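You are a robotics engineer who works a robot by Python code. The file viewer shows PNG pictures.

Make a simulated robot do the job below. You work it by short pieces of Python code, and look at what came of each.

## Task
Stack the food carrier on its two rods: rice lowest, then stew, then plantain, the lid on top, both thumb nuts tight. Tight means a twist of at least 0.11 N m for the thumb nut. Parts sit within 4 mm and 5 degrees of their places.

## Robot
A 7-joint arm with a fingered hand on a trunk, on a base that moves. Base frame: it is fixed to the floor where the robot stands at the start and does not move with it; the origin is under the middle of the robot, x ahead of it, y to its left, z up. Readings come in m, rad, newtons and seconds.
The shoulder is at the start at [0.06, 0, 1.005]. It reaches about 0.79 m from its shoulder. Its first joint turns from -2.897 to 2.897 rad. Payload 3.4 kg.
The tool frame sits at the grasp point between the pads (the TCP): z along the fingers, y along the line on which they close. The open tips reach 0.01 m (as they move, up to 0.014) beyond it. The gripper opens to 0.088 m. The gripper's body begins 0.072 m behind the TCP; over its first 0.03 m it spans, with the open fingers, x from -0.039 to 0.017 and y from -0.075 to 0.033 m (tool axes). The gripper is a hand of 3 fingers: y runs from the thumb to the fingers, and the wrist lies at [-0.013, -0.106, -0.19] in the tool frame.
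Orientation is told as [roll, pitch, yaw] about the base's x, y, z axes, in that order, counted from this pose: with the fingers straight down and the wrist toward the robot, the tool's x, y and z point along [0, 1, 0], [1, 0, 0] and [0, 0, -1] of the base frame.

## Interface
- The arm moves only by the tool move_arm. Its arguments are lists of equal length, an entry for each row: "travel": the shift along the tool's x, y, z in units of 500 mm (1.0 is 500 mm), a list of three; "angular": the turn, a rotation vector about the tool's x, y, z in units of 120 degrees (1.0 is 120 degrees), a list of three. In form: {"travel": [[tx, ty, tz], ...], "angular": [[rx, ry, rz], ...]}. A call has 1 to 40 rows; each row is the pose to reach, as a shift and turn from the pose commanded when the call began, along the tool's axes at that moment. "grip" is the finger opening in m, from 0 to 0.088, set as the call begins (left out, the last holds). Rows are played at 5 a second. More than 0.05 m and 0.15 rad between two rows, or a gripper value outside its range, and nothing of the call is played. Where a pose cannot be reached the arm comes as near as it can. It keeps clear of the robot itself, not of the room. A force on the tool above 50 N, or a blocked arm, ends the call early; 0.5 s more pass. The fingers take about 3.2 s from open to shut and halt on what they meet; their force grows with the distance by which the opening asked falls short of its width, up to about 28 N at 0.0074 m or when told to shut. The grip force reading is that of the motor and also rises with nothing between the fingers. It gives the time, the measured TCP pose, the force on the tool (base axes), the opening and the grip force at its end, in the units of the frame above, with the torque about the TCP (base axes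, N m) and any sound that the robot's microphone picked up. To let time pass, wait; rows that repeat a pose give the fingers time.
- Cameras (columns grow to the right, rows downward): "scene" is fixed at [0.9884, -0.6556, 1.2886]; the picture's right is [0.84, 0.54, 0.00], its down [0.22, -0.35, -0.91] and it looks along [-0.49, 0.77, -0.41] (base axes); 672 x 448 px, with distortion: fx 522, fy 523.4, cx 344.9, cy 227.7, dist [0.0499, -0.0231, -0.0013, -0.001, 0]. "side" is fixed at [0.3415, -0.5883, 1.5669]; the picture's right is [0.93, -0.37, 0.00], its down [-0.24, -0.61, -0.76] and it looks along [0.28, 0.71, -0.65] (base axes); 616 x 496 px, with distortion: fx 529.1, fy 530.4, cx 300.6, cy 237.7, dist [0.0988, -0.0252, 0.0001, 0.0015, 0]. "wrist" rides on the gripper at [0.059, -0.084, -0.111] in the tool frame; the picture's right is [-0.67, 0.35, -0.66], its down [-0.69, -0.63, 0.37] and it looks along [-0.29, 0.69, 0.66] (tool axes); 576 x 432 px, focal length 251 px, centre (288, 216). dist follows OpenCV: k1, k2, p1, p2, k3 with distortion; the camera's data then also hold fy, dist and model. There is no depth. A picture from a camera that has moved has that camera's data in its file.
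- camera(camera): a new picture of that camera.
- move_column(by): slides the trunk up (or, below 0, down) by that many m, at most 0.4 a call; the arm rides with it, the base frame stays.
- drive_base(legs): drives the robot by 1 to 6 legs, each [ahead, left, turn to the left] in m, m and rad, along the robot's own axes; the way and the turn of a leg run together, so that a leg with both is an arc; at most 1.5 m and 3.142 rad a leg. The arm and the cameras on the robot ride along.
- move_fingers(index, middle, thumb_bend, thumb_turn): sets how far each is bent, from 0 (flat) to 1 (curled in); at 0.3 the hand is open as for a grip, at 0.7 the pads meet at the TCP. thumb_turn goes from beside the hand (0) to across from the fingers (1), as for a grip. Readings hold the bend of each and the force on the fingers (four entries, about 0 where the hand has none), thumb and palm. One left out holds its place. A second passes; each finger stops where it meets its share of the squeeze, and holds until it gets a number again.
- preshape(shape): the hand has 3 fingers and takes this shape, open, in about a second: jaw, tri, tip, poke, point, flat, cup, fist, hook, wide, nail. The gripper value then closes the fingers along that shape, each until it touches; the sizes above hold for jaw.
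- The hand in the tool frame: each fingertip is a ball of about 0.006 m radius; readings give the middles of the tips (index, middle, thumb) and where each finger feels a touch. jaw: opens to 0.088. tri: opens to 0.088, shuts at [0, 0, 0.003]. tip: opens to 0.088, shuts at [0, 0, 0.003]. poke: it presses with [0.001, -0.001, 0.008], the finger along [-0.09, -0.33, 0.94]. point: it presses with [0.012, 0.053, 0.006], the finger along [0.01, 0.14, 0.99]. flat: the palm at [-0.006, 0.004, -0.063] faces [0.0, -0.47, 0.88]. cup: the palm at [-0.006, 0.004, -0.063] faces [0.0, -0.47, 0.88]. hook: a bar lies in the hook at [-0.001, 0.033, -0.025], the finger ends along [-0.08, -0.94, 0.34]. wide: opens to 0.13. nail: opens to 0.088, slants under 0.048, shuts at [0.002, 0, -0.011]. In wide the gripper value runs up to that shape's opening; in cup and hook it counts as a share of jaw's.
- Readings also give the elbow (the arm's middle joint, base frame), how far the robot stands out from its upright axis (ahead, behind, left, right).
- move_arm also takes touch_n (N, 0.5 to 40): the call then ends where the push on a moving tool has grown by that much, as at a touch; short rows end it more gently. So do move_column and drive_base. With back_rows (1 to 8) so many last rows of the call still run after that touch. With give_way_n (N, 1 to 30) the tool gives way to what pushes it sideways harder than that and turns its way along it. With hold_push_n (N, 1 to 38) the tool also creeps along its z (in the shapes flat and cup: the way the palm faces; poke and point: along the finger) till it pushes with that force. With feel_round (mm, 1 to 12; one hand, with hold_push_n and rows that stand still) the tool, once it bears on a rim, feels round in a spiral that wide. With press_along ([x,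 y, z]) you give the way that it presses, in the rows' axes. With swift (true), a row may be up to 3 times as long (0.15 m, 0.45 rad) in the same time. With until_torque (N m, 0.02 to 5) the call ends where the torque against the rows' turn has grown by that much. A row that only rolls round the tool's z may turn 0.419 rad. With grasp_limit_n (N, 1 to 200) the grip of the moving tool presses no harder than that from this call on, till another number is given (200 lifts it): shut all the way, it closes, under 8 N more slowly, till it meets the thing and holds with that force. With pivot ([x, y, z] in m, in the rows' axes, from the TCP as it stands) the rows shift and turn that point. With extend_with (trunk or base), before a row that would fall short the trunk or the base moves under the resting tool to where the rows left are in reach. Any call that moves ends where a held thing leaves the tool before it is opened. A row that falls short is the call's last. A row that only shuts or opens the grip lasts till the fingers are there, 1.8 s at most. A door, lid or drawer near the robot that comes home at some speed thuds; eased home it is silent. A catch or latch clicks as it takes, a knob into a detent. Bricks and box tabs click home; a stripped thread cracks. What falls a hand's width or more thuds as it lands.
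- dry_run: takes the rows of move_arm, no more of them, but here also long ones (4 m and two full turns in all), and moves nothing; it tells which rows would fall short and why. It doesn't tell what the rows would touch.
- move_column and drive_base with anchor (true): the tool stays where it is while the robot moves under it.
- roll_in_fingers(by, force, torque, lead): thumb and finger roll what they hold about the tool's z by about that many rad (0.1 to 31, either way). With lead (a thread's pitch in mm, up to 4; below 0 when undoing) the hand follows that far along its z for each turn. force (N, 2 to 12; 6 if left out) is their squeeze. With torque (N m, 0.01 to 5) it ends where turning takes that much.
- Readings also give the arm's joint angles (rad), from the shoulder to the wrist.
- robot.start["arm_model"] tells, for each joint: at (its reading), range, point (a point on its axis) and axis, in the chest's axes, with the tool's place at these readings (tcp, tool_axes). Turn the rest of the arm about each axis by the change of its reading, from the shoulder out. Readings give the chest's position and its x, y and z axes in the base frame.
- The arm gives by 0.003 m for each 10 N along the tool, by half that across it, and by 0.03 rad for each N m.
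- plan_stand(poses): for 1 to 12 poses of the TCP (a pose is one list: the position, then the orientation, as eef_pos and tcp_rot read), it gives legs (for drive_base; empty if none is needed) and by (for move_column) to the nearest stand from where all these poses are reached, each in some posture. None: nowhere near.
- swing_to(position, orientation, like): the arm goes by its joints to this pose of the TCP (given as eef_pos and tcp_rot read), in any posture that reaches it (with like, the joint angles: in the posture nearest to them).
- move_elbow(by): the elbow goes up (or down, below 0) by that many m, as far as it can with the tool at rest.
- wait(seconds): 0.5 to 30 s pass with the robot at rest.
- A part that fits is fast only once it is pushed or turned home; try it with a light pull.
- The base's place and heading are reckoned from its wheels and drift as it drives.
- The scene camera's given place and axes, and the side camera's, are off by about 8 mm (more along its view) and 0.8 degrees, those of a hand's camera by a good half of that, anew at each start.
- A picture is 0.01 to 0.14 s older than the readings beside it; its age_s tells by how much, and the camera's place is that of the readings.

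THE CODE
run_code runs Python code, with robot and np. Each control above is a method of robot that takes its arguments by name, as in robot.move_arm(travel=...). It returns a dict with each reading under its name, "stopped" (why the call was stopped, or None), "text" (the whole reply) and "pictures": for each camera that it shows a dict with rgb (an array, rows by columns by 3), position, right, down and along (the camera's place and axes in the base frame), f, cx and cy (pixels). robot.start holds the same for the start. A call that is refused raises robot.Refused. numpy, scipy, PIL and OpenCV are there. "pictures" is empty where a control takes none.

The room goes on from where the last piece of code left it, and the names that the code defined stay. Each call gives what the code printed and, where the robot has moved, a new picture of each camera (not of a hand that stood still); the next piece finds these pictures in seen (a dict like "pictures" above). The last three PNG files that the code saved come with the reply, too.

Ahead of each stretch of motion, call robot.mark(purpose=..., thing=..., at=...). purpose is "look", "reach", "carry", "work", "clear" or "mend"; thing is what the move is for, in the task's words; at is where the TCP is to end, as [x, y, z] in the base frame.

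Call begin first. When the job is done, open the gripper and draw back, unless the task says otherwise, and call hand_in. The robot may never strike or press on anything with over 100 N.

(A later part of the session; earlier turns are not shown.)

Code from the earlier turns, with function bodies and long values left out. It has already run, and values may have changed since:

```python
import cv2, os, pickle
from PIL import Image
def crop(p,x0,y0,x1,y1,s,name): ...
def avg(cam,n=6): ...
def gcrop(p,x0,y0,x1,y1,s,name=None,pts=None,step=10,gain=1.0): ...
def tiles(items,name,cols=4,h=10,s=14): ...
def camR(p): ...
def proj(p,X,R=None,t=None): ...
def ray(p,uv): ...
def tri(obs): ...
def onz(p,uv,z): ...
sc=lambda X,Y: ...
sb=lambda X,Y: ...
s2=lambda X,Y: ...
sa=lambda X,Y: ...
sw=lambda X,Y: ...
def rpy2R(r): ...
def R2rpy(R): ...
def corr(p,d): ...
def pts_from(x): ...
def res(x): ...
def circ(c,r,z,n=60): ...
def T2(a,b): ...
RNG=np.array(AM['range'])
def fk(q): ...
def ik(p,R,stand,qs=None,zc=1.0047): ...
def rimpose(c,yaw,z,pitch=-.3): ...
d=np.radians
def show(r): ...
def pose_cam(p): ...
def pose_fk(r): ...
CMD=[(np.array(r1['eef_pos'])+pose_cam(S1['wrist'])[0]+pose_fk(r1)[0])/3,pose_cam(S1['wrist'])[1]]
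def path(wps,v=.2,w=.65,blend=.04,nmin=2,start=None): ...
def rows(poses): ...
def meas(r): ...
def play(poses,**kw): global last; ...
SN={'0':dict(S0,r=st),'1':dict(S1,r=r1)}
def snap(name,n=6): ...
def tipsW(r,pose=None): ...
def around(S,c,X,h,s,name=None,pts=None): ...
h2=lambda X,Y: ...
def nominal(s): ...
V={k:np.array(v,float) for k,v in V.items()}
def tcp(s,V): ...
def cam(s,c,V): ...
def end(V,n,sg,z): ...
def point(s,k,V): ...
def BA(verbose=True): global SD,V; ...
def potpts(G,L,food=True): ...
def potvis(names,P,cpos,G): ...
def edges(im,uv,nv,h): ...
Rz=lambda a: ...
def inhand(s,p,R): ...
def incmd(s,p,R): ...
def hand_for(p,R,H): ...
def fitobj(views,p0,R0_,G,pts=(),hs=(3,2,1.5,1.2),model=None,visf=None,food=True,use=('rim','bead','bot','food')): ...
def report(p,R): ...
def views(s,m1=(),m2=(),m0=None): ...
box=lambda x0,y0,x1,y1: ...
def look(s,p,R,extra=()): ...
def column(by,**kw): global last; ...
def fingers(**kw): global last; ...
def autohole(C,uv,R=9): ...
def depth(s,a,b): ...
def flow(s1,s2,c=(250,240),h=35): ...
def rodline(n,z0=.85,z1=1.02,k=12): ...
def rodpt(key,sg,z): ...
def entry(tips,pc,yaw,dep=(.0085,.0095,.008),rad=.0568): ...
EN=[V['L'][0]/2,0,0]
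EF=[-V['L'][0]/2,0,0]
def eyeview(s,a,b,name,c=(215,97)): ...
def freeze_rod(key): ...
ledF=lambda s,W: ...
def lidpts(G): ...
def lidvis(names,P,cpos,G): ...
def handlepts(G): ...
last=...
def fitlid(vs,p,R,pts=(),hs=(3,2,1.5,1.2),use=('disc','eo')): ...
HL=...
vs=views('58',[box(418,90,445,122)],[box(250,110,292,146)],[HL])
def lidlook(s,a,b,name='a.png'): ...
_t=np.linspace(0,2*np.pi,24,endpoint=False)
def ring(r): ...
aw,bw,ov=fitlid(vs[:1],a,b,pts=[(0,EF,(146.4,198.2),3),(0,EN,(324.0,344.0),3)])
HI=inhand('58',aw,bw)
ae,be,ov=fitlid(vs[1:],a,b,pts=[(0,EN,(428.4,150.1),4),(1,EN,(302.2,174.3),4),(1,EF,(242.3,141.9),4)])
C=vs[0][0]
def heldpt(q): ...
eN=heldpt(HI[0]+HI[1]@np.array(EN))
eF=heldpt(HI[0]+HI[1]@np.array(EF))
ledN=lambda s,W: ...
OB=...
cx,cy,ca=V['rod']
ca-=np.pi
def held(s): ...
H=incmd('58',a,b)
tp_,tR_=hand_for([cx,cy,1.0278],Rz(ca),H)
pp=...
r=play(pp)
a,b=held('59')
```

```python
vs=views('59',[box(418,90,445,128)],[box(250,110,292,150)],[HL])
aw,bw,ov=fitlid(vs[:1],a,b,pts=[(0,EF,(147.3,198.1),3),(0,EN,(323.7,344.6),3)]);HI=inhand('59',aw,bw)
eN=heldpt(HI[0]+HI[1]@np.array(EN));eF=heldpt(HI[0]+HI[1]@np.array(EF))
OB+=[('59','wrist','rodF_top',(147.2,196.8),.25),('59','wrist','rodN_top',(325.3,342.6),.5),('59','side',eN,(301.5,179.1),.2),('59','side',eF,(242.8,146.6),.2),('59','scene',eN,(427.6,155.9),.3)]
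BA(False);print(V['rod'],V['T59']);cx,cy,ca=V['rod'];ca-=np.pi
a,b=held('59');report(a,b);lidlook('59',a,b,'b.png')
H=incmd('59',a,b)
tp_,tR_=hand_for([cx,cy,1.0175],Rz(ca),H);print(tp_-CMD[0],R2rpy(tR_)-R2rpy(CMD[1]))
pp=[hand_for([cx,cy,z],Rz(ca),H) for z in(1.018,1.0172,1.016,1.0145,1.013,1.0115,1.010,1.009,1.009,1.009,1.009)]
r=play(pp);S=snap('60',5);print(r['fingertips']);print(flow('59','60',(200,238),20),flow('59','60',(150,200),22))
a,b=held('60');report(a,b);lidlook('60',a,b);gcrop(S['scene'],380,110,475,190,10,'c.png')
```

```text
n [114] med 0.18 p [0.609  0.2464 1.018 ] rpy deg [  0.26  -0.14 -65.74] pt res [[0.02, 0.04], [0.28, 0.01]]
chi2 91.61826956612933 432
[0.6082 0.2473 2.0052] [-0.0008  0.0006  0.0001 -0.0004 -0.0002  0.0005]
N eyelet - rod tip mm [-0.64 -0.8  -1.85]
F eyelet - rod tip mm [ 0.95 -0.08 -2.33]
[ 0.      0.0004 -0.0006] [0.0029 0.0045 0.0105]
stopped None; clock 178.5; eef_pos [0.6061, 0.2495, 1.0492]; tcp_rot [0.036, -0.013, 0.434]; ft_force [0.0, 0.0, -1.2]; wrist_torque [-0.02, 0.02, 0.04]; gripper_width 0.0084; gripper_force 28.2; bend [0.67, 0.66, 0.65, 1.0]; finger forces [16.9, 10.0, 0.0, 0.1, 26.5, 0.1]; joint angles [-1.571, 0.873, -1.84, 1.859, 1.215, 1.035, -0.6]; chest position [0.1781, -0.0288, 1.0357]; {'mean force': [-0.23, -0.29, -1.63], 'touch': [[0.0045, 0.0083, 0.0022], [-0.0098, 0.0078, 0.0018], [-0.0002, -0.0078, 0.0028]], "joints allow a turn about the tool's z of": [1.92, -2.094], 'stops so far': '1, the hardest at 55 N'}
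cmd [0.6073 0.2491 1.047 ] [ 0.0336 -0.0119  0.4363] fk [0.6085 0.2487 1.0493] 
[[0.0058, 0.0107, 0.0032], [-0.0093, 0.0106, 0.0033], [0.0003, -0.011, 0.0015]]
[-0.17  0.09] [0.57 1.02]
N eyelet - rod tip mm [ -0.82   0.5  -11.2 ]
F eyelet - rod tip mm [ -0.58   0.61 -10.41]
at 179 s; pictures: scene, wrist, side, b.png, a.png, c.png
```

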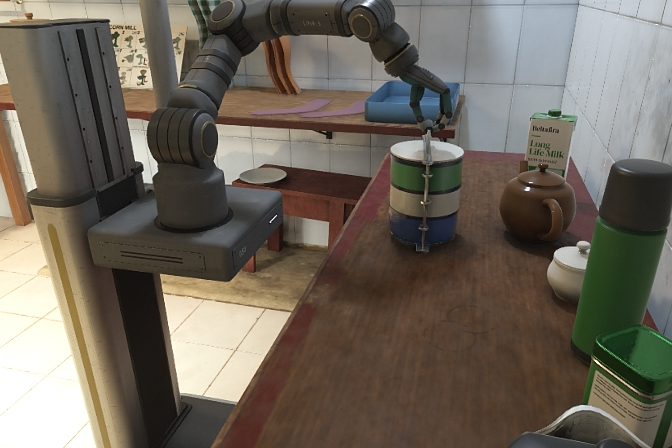

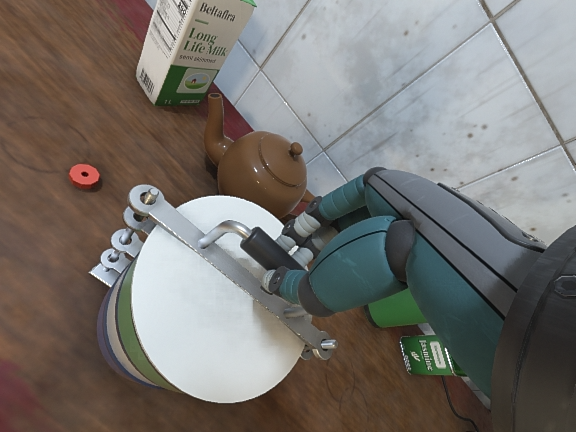

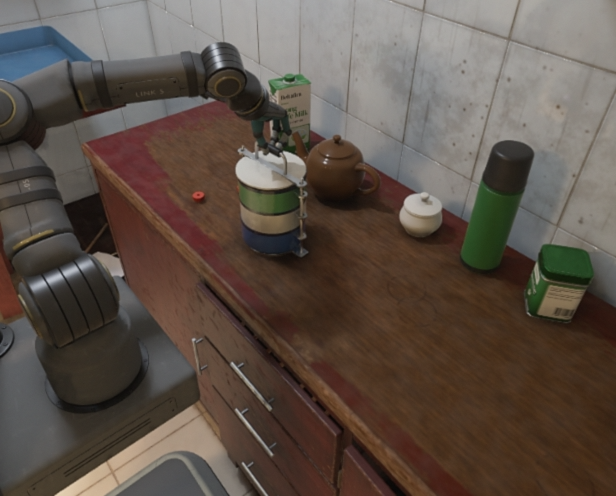

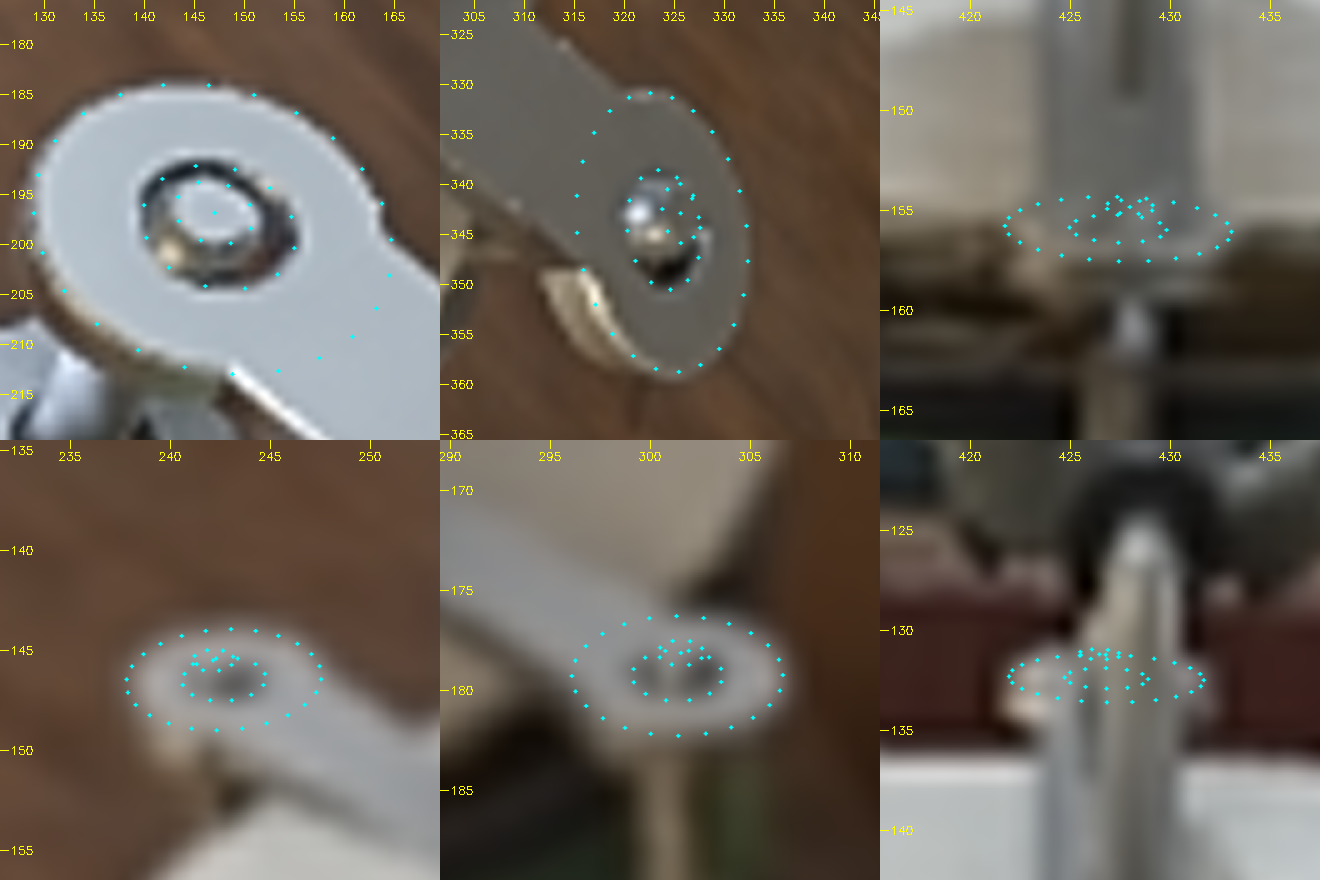

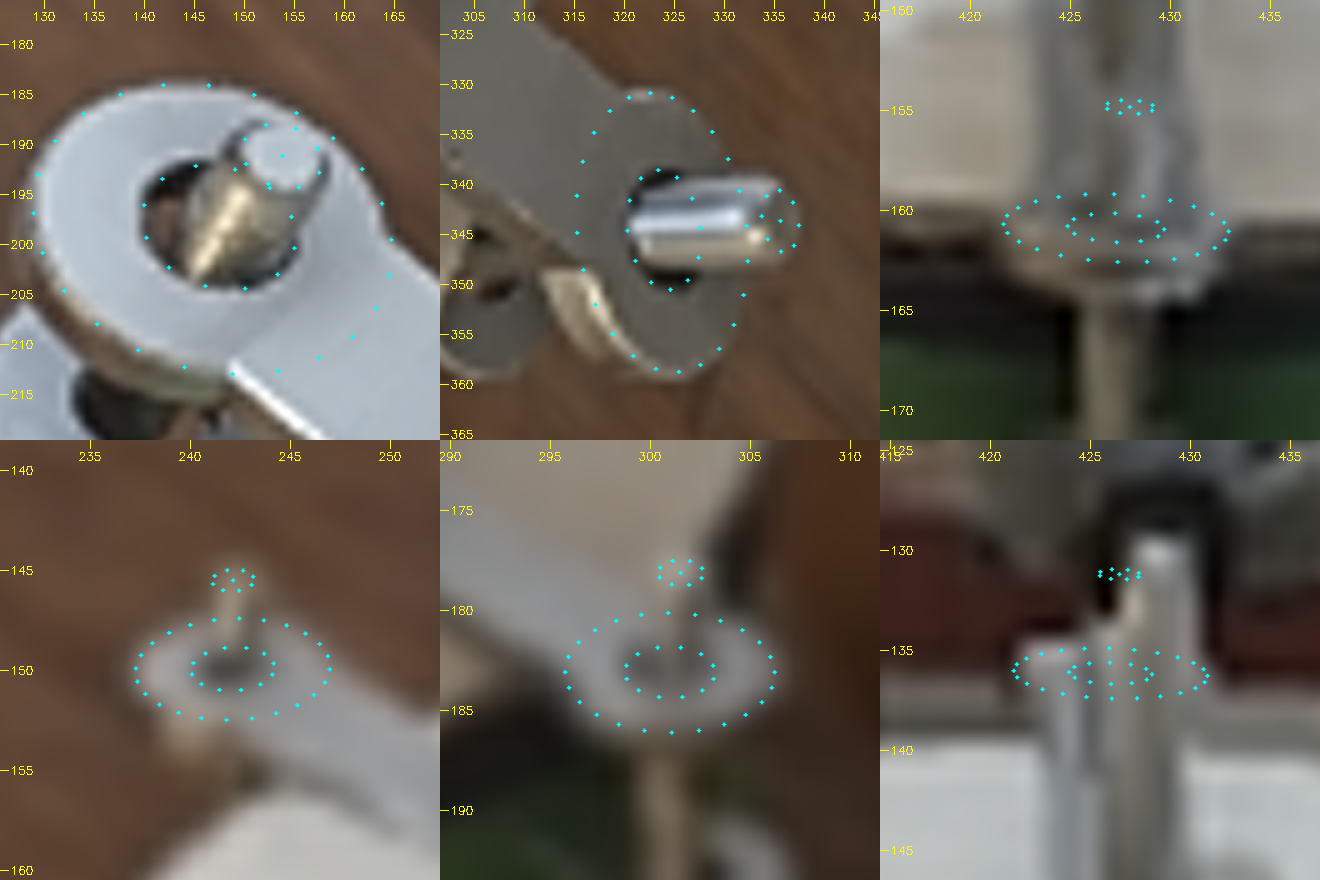

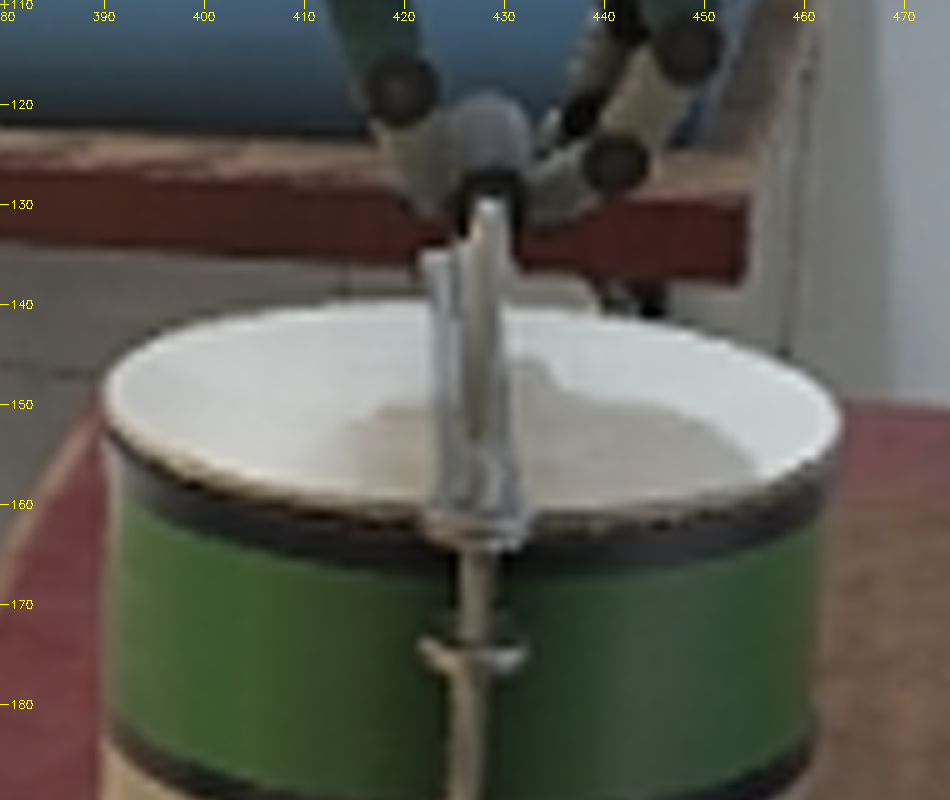

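```python
p_=CMD[0].copy()
r=play([(p_+np.array([.0003,-.0003,-.0032])*k,CMD[1]) for k in(.3,.6,.85,1,1,1,1)]);S=snap('61',5);print(r['fingertips']);print(flow('60','61',(200,238),20))
vs=views('61',[box(418,90,445,135)],[box(250,110,292,156)],[HL,box(148,184,160,196),box(325,338,340,350)])
a,b=held('61');a,b,ov=fitlid(vs,a,b);report(a,b);lidlook('61',a,b);gcrop(S['scene'],380,110,475,190,10,'c.png')
```

```text
stopped None; clock 180.2; eef_pos [0.6077, 0.2489, 1.0461]; tcp_rot [0.036, -0.013, 0.434]; ft_force [0.5, 0.1, -0.3]; wrist_torque [-0.02, 0.0, -0.03]; gripper_width 0.0081; gripper_force 27.8; bend [0.67, 0.66, 0.65, 1.0]; finger forces [16.5, 10.3, 0.0, 0.1, 26.5, 0.0]; joint angles [-1.569, 0.873, -1.833, 1.864, 1.22, 1.026, -0.607]; chest position [0.1781, -0.0289, 1.0357]; {'mean force': [-0.01, -0.34, 0.54], 'touch': [[0.0049, 0.008, 0.002], [-0.0091, 0.0072, 0.0025], [0.0001, -0.0083, 0.0023]], "joints allow a turn about the tool's z of": [1.92, -2.094], 'stops so far': '1, the hardest at 55 N'}
cmd [0.6076 0.2488 1.0438] [ 0.0336 -0.0119  0.4363] fk [0.6095 0.2484 1.0467] 
[[0.0058, 0.0107, 0.0032], [-0.0094, 0.0102, 0.0028], [0.0003, -0.011, 0.0015]]
[-0.13 -0.24]
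n [88, 111, 109] med 0.16 p [0.6087 0.2469 1.0075] rpy deg [  0.56   0.72 -65.32] pt res []
N eyelet - rod tip mm [  0.24  -0.56 -13.72]
F eyelet - rod tip mm [  0.81  -0.31 -11.63]
at 180 s; pictures: scene, wrist, side, a.png, c.png
```

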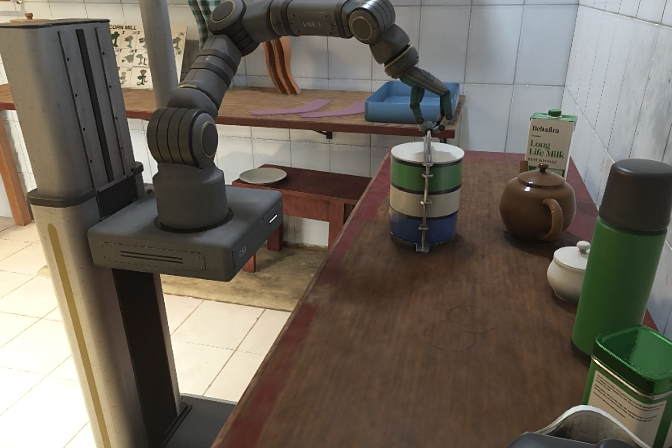

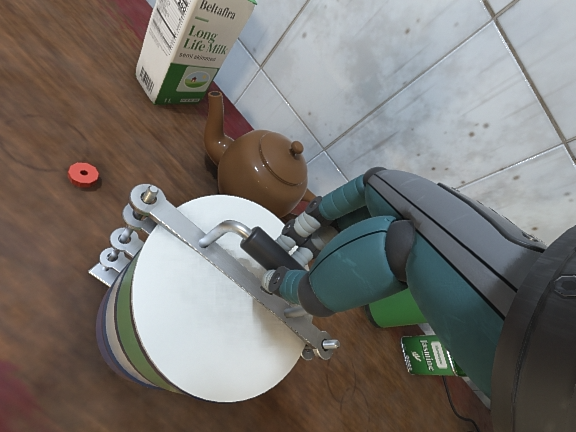

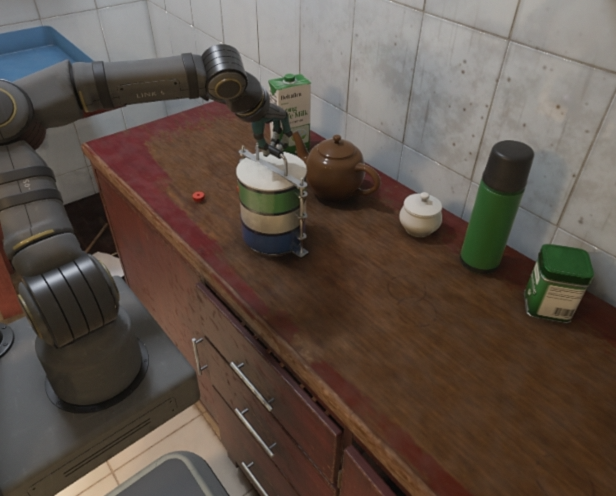

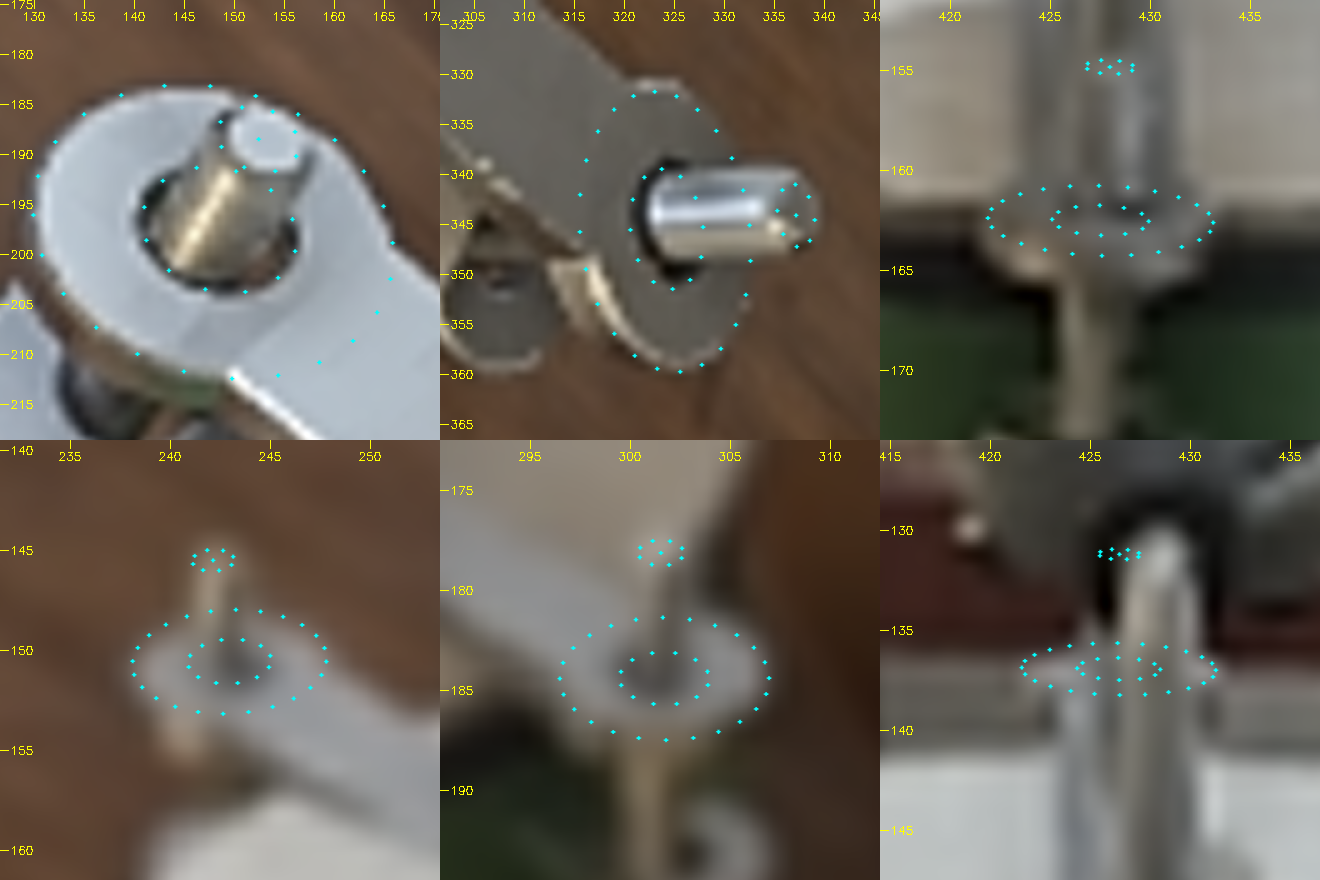

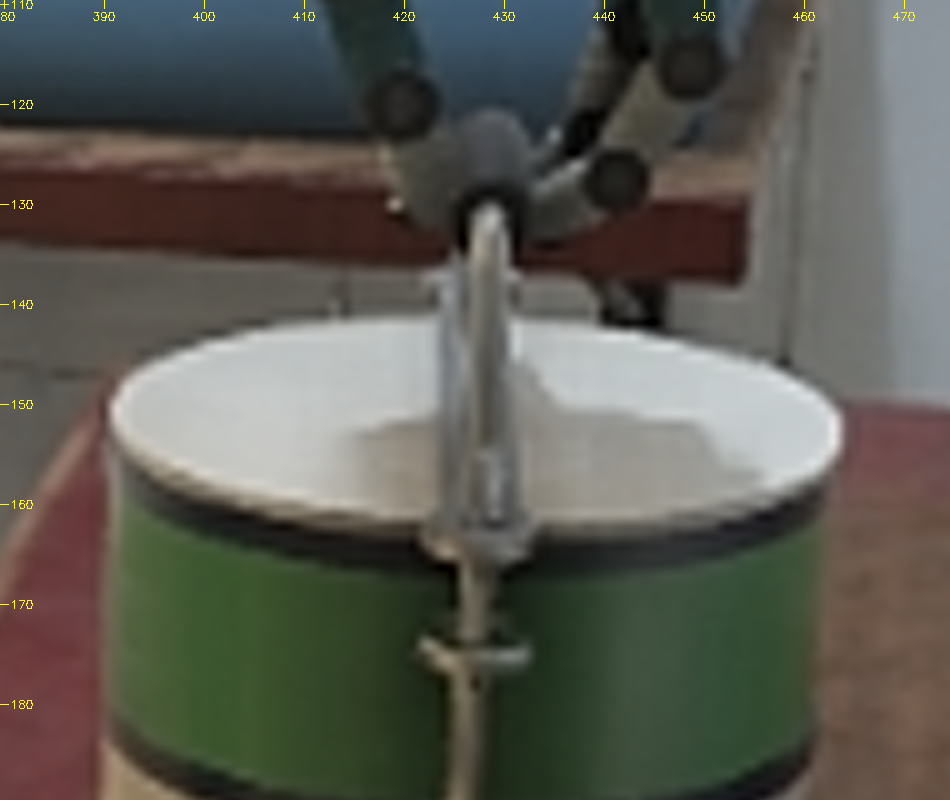

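```python
def nutpts(c,rh=.0115,hh=.006,rc=.0065,ht=.012): return np.vstack([c+ring(rh),c+ring(rh)+[0,0,-hh],c+ring(rc)[::2]+[0,0,-ht],c+ring(.0027)[::3]])
ims=[];cand=[]
for s in SN:
    for n in('nutA','nutB'):
        try: C=cam(s,'wrist',V)
        except Exception as e: continue
        X=point(s,n,V);dz=(X-C['position'])@C['along'];uv=proj(C,X);dv=X-C['position']
        if dz>0 and 15<uv[0]<330 and 15<uv[1]<415: cand.append((round(float(np.linalg.norm(dv)),3),s,n,uv.round(0).tolist(),round(float(np.degrees(np.arcsin(-dv[2]/np.linalg.norm(dv)))))))
print(sorted(cand)[:60])
for s,n in(('40','nutB'),('52','nutB'),('42','nutB'),('61','nutB')):
    C=cam(s,'wrist',V);X=point(s,n,V);u,v=proj(C,X).round().astype(int);h=40 if s!='61' else 25
    ims.append(gcrop(C,u-h,v-h,u+h,v+h,200//h,pts=proj(C,nutpts(X)),step=10))
for s,c,n in(('61','side','nutA'),('0','side','nutB')):
    C=cam(s,c,V);X=point(s,n,V);u,v=proj(C,X).round().astype(int);h=10
    ims.append(gcrop(C,u-h,v-h,u+h,v+h,200//h,pts=proj(C,nutpts(X)),step=5))
Image.fromarray(np.vstack([np.hstack(ims[:3]),np.hstack(ims[3:])])).save('a.png')
```

```text
[(0.242, '11', 'nutB', [102.0, 41.0], 39), (0.246, '12', 'nutB', [107.0, 41.0], 39), (0.246, '13', 'nutB', [107.0, 41.0], 39), (0.247, '16', 'nutB', [132.0, 40.0], 38), (0.248, '18', 'nutB', [128.0, 35.0], 38), (0.249, '17', 'nutB', [132.0, 40.0], 39), (0.249, '21', 'nutB', [139.0, 53.0], 39), (0.254, '19', 'nutB', [133.0, 60.0], 42), (0.254, '20', 'nutB', [134.0, 62.0], 42), (0.259, '14', 'nutB', [101.0, 64.0], 42), (0.259, '15', 'nutB', [101.0, 64.0], 42), (0.262, '10', 'nutB', [103.0, 73.0], 44), (0.283, '52', 'nutB', [44.0, 23.0], 57), (0.283, '53', 'nutB', [44.0, 23.0], 56), (0.289, '51', 'nutB', [42.0, 28.0], 57), (0.301, '50', 'nutB', [38.0, 37.0], 59), (0.308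, '49', 'nutB', [37.0, 43.0], 60), (0.312, '36', 'nutB', [81.0, 32.0], 57), (0.312, '37', 'nutB', [81.0, 31.0], 56), (0.319, '35', 'nutB', [80.0, 33.0], 57), (0.321, '48', 'nutB', [35.0, 50.0], 61), (0.333, '54', 'nutB', [27.0, 58.0], 62), (0.335, '34', 'nutB', [69.0, 47.0], 59), (0.337, '42', 'nutB', [62.0, 33.0], 60), (0.364, '61', 'nutB', [83.0, 172.0], 59), (0.367, '60', 'nutB', [84.0, 174.0], 59), (0.373, '59', 'nutB', [78.0, 177.0], 60), (0.383, '58', 'nutB', [78.0, 181.0], 61), (0.392, '57', 'nutB', [90.0, 179.0], 59), (0.532, '3', 'nutB', [203.0, 27.0], 12), (0.539, '4', 'nutB', [193.0, 41.0], 16), (0.545, '2', 'nutB', [188.0, 48.0], 17)]
at 180 s; pictures: a.png
```

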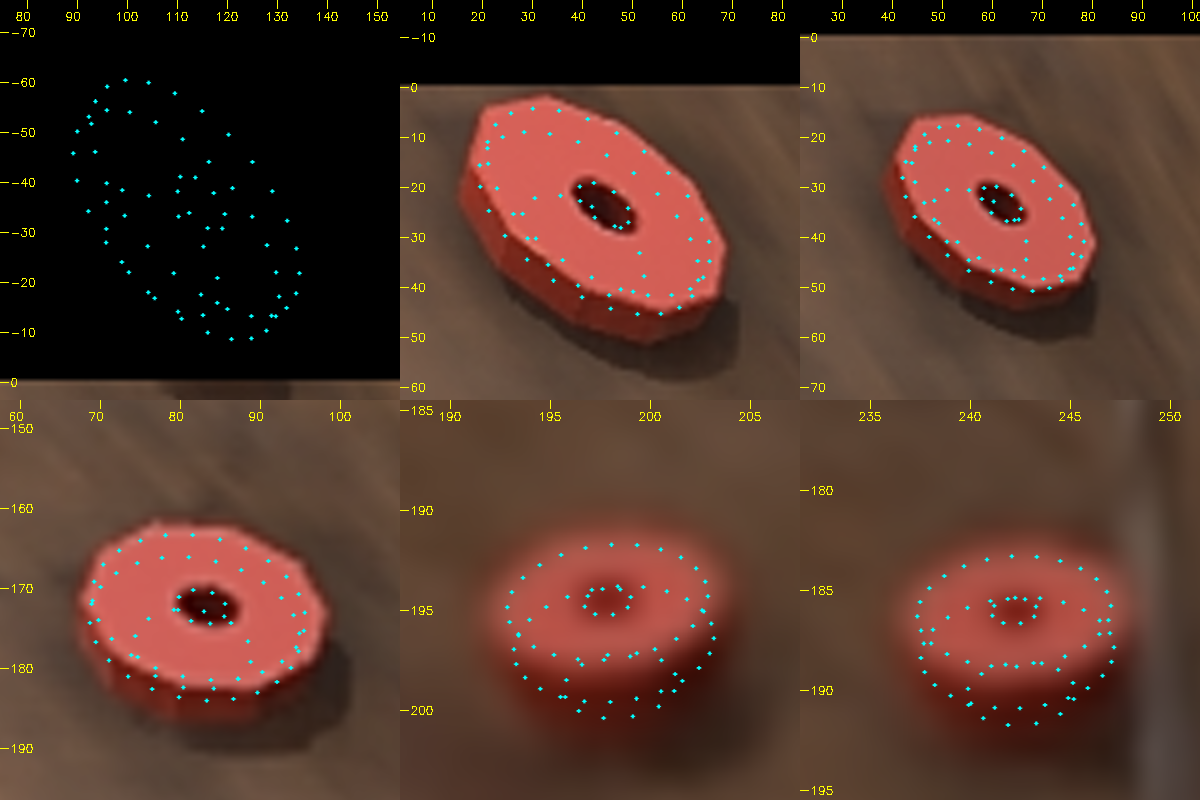

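```python
ims=[]
for s,n in(('11','nutB'),('16','nutB'),('21','nutB'),('3','nutB'),('4','nutB'),('49','nutB')):
    C=cam(s,'wrist',V);X=point(s,n,V);u,v=proj(C,X-[0,0,.004]).round().astype(int);h=40 if s not in'34' else 20
    ims.append(gcrop(C,u-h,v-h,u+h,v+h,200//h,pts=proj(C,nutpts(X,.0133,.009,.008,.012))[::2],step=10,gain=1.3))
Image.fromarray(np.vstack([np.hstack(ims[:3]),np.hstack(ims[3:])])).save('a.png')
def topview(C,X,h=.022,n=400):
    g=np.linspace(-h,h,n);Y,Xx=np.meshgrid(g[::-1],g,indexing='ij');P=np.stack([X[0]+Xx,X[1]+Y,0*Y+X[2]],-1).reshape(-1,3);uv=proj(C,P).reshape(n,n,2).astype(np.float32)
    im=np.ascontiguousarray(cv2.remap(C['rgb'],uv[...,0],uv[...,1],cv2.INTER_CUBIC))
    for r_ in(.003,.013): cv2.circle(im,(n//2,n//2),int(r_/h*n/2),(0,255,255),1)
    return im
ims=[topview(cam(s,'wrist',V),point(s,'nutB',V)) for s in('49','48','42','61','58','21')]
Image.fromarray(np.vstack([np.hstack(ims[:3]),np.hstack(ims[3:])])).save('b.png')
```

```text
at 180 s; pictures: a.png, b.png
```

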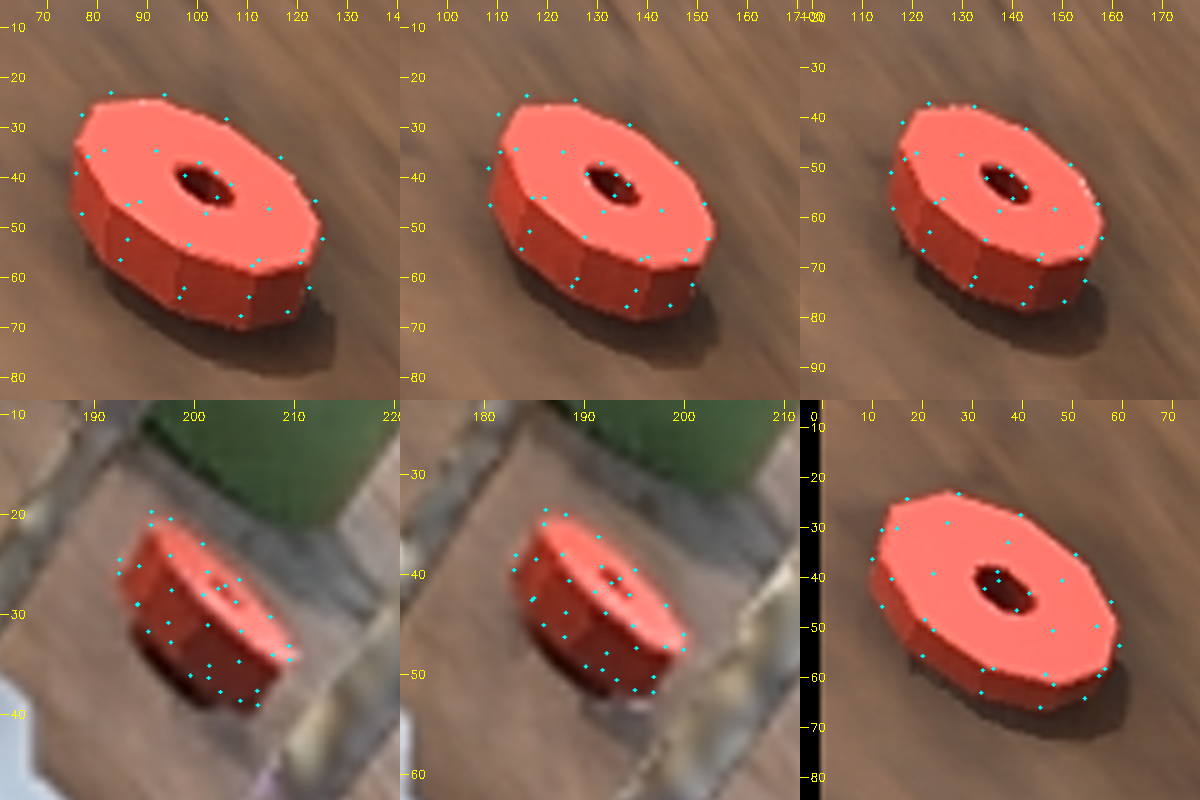

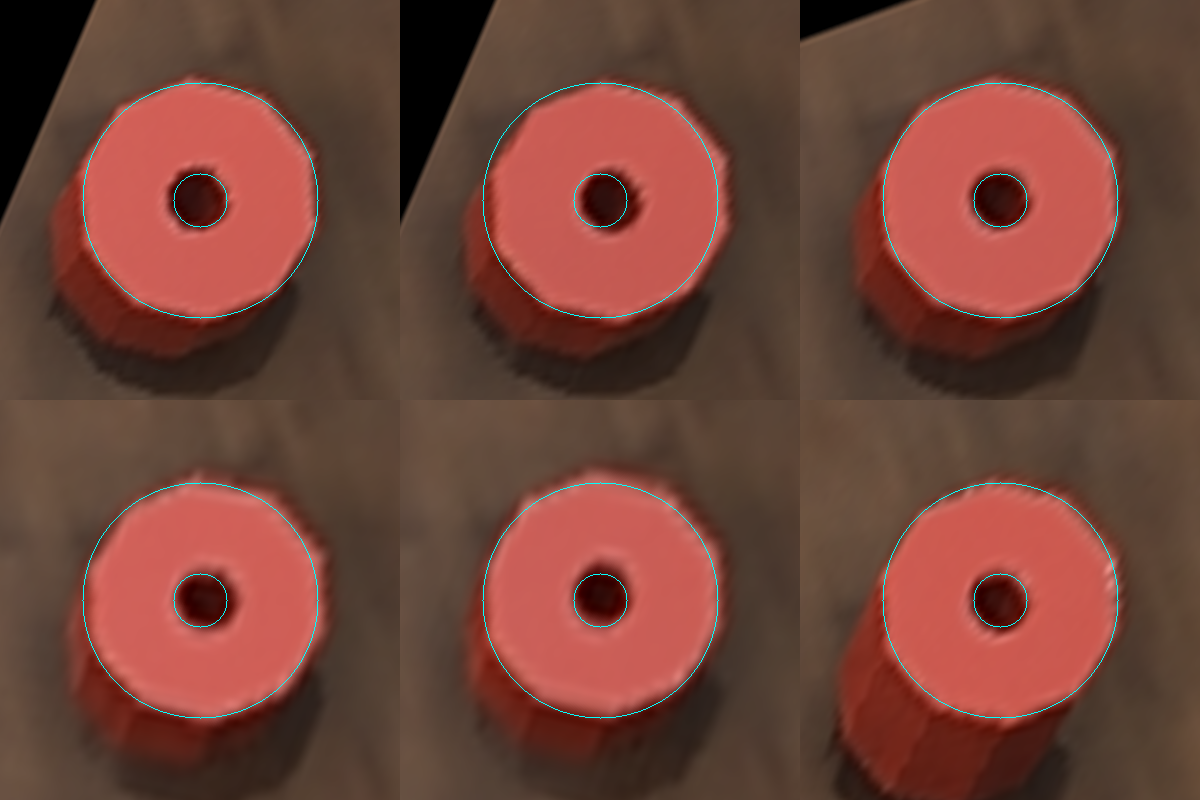

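```python
pn=point('0','nutB',V);print(pn,point('0','nutA',V))
rF=point('0','rodF_top',V);rN=point('0','rodN_top',V);yawS=ca+np.pi/2
for yd in(4,40):
    RN=rpy2R([0,0,d(yd)])
    wps=[(CMD[0]+[-.002,.005,.035],rpy2R([.02,0,yawS])),((.588,.40,1.075),rpy2R([0,0,(d(yd)*2+yawS)/3])),(pn+[0,0,.12],RN),(pn+[0,0,.035],RN)]
    pp=path(wps,v=.16,w=.5,blend=.025)
    t=robot.dry_run(**rows(pp+[(pn+[0,0,-.002],RN),(pn+[0,0,.2],RN),(rF+[0,0,.02],rpy2R([0,0,yawS])),(rF+[0,0,-.005],rpy2R([0,0,yawS]))]))['text'];print(len(pp),t)
    q,e,js=ik(pn,RN,(.1778,-.029,.315),np.array(last['joint angles']),1.0353);print(q,e,js.round(3))
print(RNG)
```

```text
[0.593  0.431  0.8465] [0.4868 0.4336 0.8465]
15 every row is in reach
fingertips at the last pose, as now bent (base frame): [[0.58, 0.331, 1.013], [0.587, 0.319, 1.013], [0.563, 0.318, 1.014]]
[-1.4473  1.5365 -1.5353  1.3386  1.2681  0.9449  0.4432] 0.0003553212989496389 [[ 0.235 -0.01   0.882]
 [ 0.235 -0.01   1.036]
 [ 0.22   0.066  1.038]
 [ 0.219  0.252  1.043]
 [ 0.296  0.324  1.042]
 [ 0.488  0.411  1.036]
 [ 0.53   0.414  0.98 ]]
15 every row is in reach
fingertips at the last pose, as now bent (base frame): [[0.58, 0.331, 1.013], [0.587, 0.319, 1.013], [0.563, 0.318, 1.014]]
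[-1.389   1.2793 -1.2995  1.5241  1.6366  0.763  -0.6393] 0.0001262995508362788 [[ 0.235 -0.01   0.882]
 [ 0.235 -0.01   1.036]
 [ 0.225  0.064  1.058]
 [ 0.235  0.244  1.102]
 [ 0.322  0.301  1.088]
 [ 0.52   0.353  1.036]
 [ 0.552  0.38   0.98 ]]
[[-2.8623  2.8623]
 [-1.4661  2.0595]
 [-2.5656  2.5656]
 [ 0.0349  2.5656]
 [-2.8623  2.8623]
 [-2.0071  2.0071]
 [-3.002   3.002 ]]
at 180 s; pictures: scene, wrist, side
```

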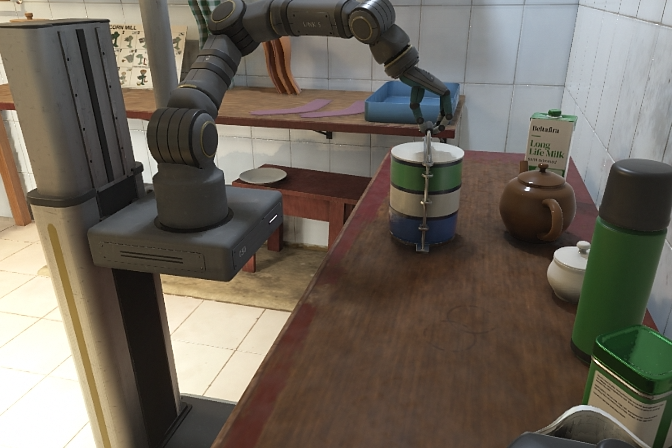

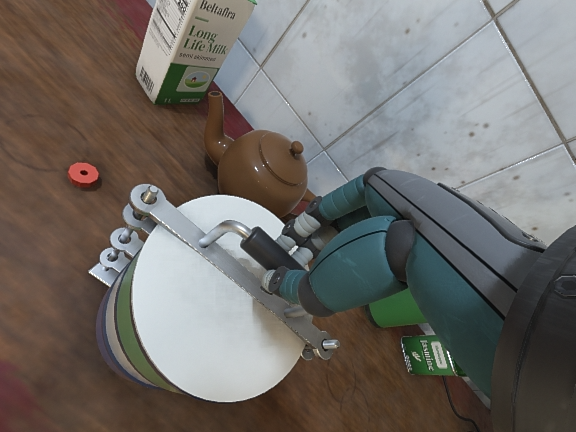

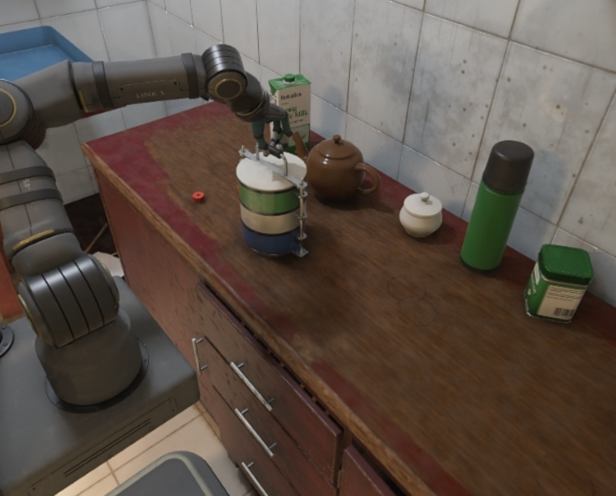

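```python
robot.mark(purpose='clear',thing='lid',at=(CMD[0]+[-.002,.005,.035]).tolist())
r=play([(CMD[0],CMD[1])],grip=.028)
RN=rpy2R([0,0,d(4)]);CMD[0]=CMD[0]+[.0005,0,.0015]
wps=[(CMD[0]+[-.002,.005,.038],rpy2R([.02,0,yawS])),((.588,.41,1.078),rpy2R([0,0,d(9)])),(pn+[0,0,.13],RN),(pn+[0,0,.035],RN)]
robot.mark(purpose='reach',thing='thumb nut',at=pn.tolist())
r=play(path(wps,v=.16,w=.5,blend=.025),grip=.07)
if r['stopped'] is None:
    last=robot.preshape(shape='tip');show(last);print(last['fingertips'])
S=snap('62',5);C=cam('62','wrist',V)
gcrop(C,180,160,380,370,5,'a.png',pts=proj(C,nutpts(pn,.0133,.009,.008,.012)),step=20)
```

```text
stopped None; clock 181.6; eef_pos [0.6075, 0.2497, 1.0455]; tcp_rot [0.036, -0.013, 0.434]; ft_force [-0.7, -0.1, 0.3]; wrist_torque [-0.01, -0.01, -0.01]; gripper_width 0.0282; gripper_force 0.1; bend [0.58, 0.58, 0.58, 1.0]; finger forces [0.0, 0.0, 0.1, 0.0, 0.0, 0.0]; joint angles [-1.571, 0.873, -1.833, 1.868, 1.22, 1.026, -0.607]; chest position [0.178, -0.0288, 1.0357]; {'mean force': [0.14, -0.08, 0.32], "joints allow a turn about the tool's z of": [1.92, -2.094], 'stops so far': '1, the hardest at 55 N'}
cmd [0.6076 0.2488 1.0438] [ 0.0336 -0.0119  0.4363] fk [0.6086 0.2481 1.0456] 
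stopped None; clock 185.1; eef_pos [0.5927, 0.4314, 0.8826]; tcp_rot [-0.004, -0.002, 0.072]; ft_force [0.5, 0.0, -0.3]; wrist_torque [0.01, 0.02, 0.02]; gripper_width 0.0698; gripper_force 0.1; bend [0.39, 0.39, 0.38, 0.98]; finger forces [0.0, 0.1, 0.0, 0.0, 0.0, 0.1]; joint angles [-1.443, 1.478, -1.576, 1.33, 1.227, 0.997, 0.428]; chest position [0.1769, -0.028, 1.0371]; {"joints allow a turn about the tool's z of": [0.698, -2.094], 'stops so far': '1, the hardest at 55 N'}
cmd [0.593  0.431  0.8815] [0.     0.     0.0698] fk [0.5934 0.4309 0.883 ] 
stopped None; clock 186.0; eef_pos [0.5928, 0.4314, 0.8829]; tcp_rot [-0.004, -0.002, 0.072]; ft_force [-0.3, -0.5, 0.0]; wrist_torque [-0.03, 0.0, -0.01]; gripper_width 0.0879; gripper_force 0.1; bend [0.3, 0.9, 0.33, 0.97]; finger forces [0.0, 0.0, 0.1, 0.0, 0.0, 0.1]; joint angles [-1.443, 1.478, -1.576, 1.33, 1.227, 0.998, 0.428]; chest position [0.1769, -0.028, 1.0371]; {'stops so far': '1, the hardest at 55 N'}
[[-0.001, 0.0482, 0.0022], [-0.0076, -0.0032, -0.0347], [0.0006, -0.0504, 0.0017]]
at 186 s; pictures: scene, wrist, side, a.png
```

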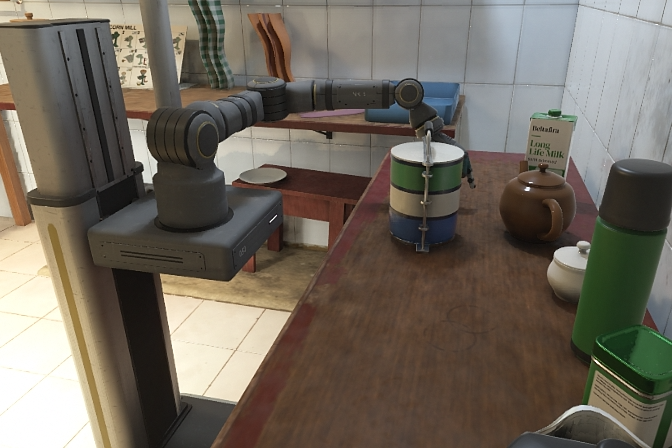

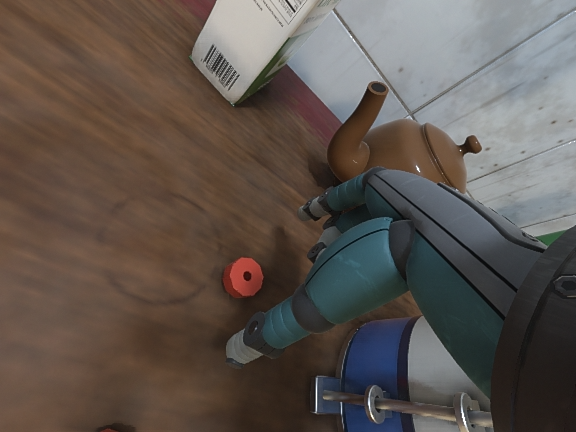

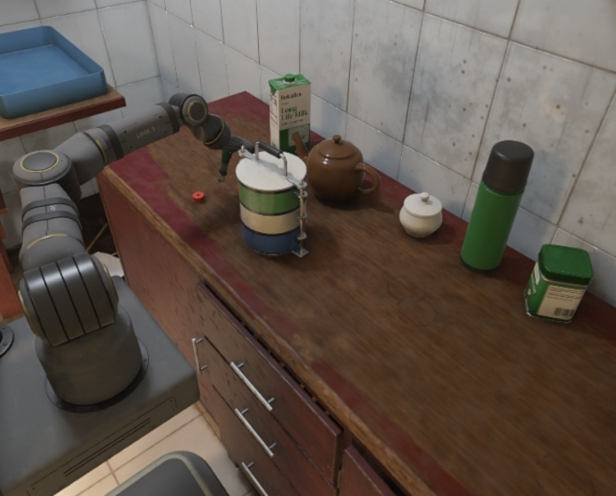

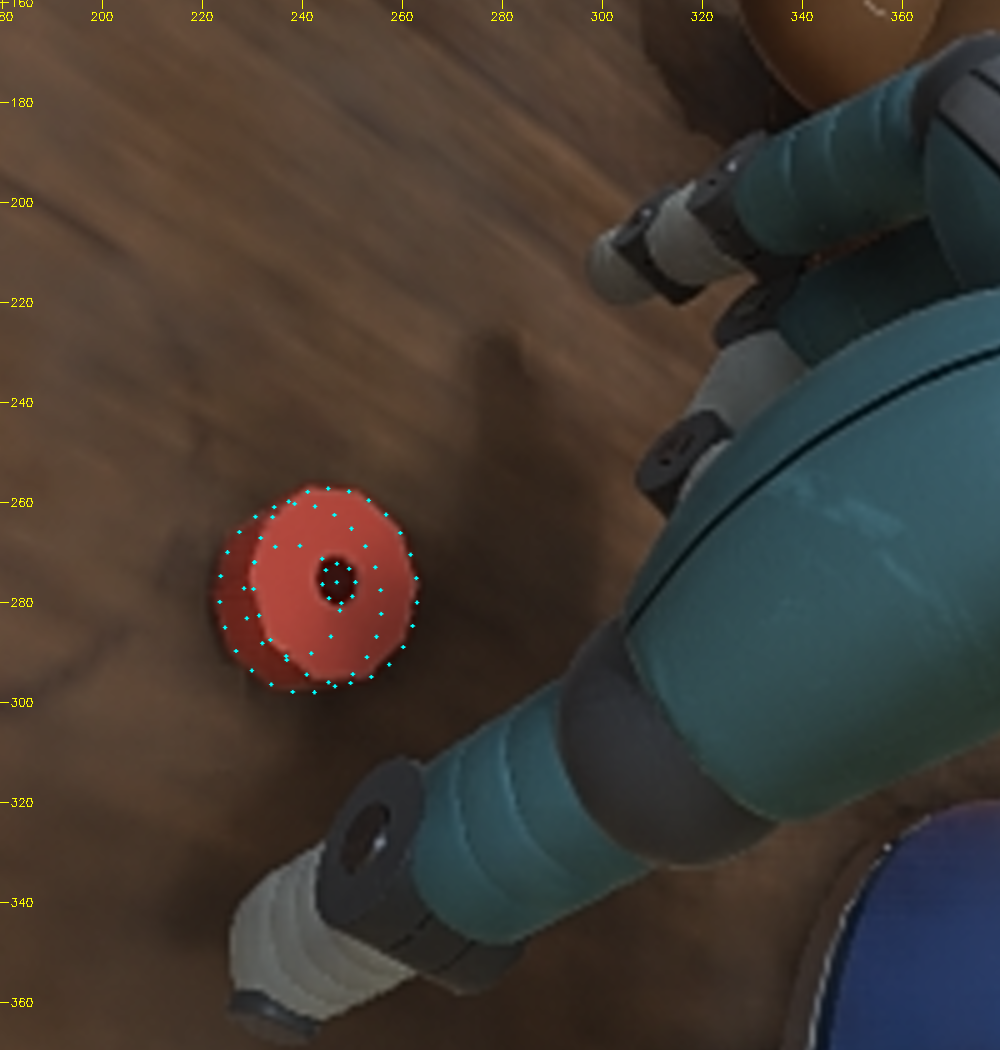

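```python
pnw=onz(C,(246.8,275.7),V['zn'][0]);print(pnw-pn)
CMD[0]=tcp('62',V)[0]
pg=pnw+[0,0,-.0014]
robot.mark(purpose='reach',thing='thumb nut',at=pg.tolist())
r=play(path([(pg,RN)],v=.025),grip=.034);print(r['fingertips']);S=snap('63',4);C=cam('63','wrist',V)
tips=np.array([point('63','tip%d'%i,V) for i in(0,2)])
gcrop(C,230,210,330,320,9,'a.png',pts=proj(C,np.vstack([nutpts(pnw,.0133,.0098,.008,.012),tips])),step=10)
```

```text
[-0.      0.0005  0.    ]
stopped None; clock 189.7; eef_pos [0.5943, 0.4318, 0.8449]; tcp_rot [-0.004, -0.002, 0.072]; ft_force [0.6, 0.6, -0.2]; wrist_torque [0.01, -0.01, 0.0]; gripper_width 0.0322; gripper_force 0.1; bend [0.54, 0.93, 0.55, 1.0]; finger forces [0.1, 0.1, 0.1, 0.1, 0.1, 0.1]; joint angles [-1.44, 1.527, -1.529, 1.328, 1.253, 0.942, 0.447]; chest position [0.1774, -0.0284, 1.0328]; {"joints allow a turn about the tool's z of": [0.698, -2.094], 'stops so far': '1, the hardest at 55 N'}
cmd [0.593  0.4315 0.8451] [0.     0.     0.0698] fk [0.5941 0.4324 0.8454] 
[[-0.0001, 0.0225, 0.0031], [-0.0071, -0.0036, -0.0399], [0.0001, -0.0242, 0.0036]]
at 190 s; pictures: scene, wrist, side, a.png
```

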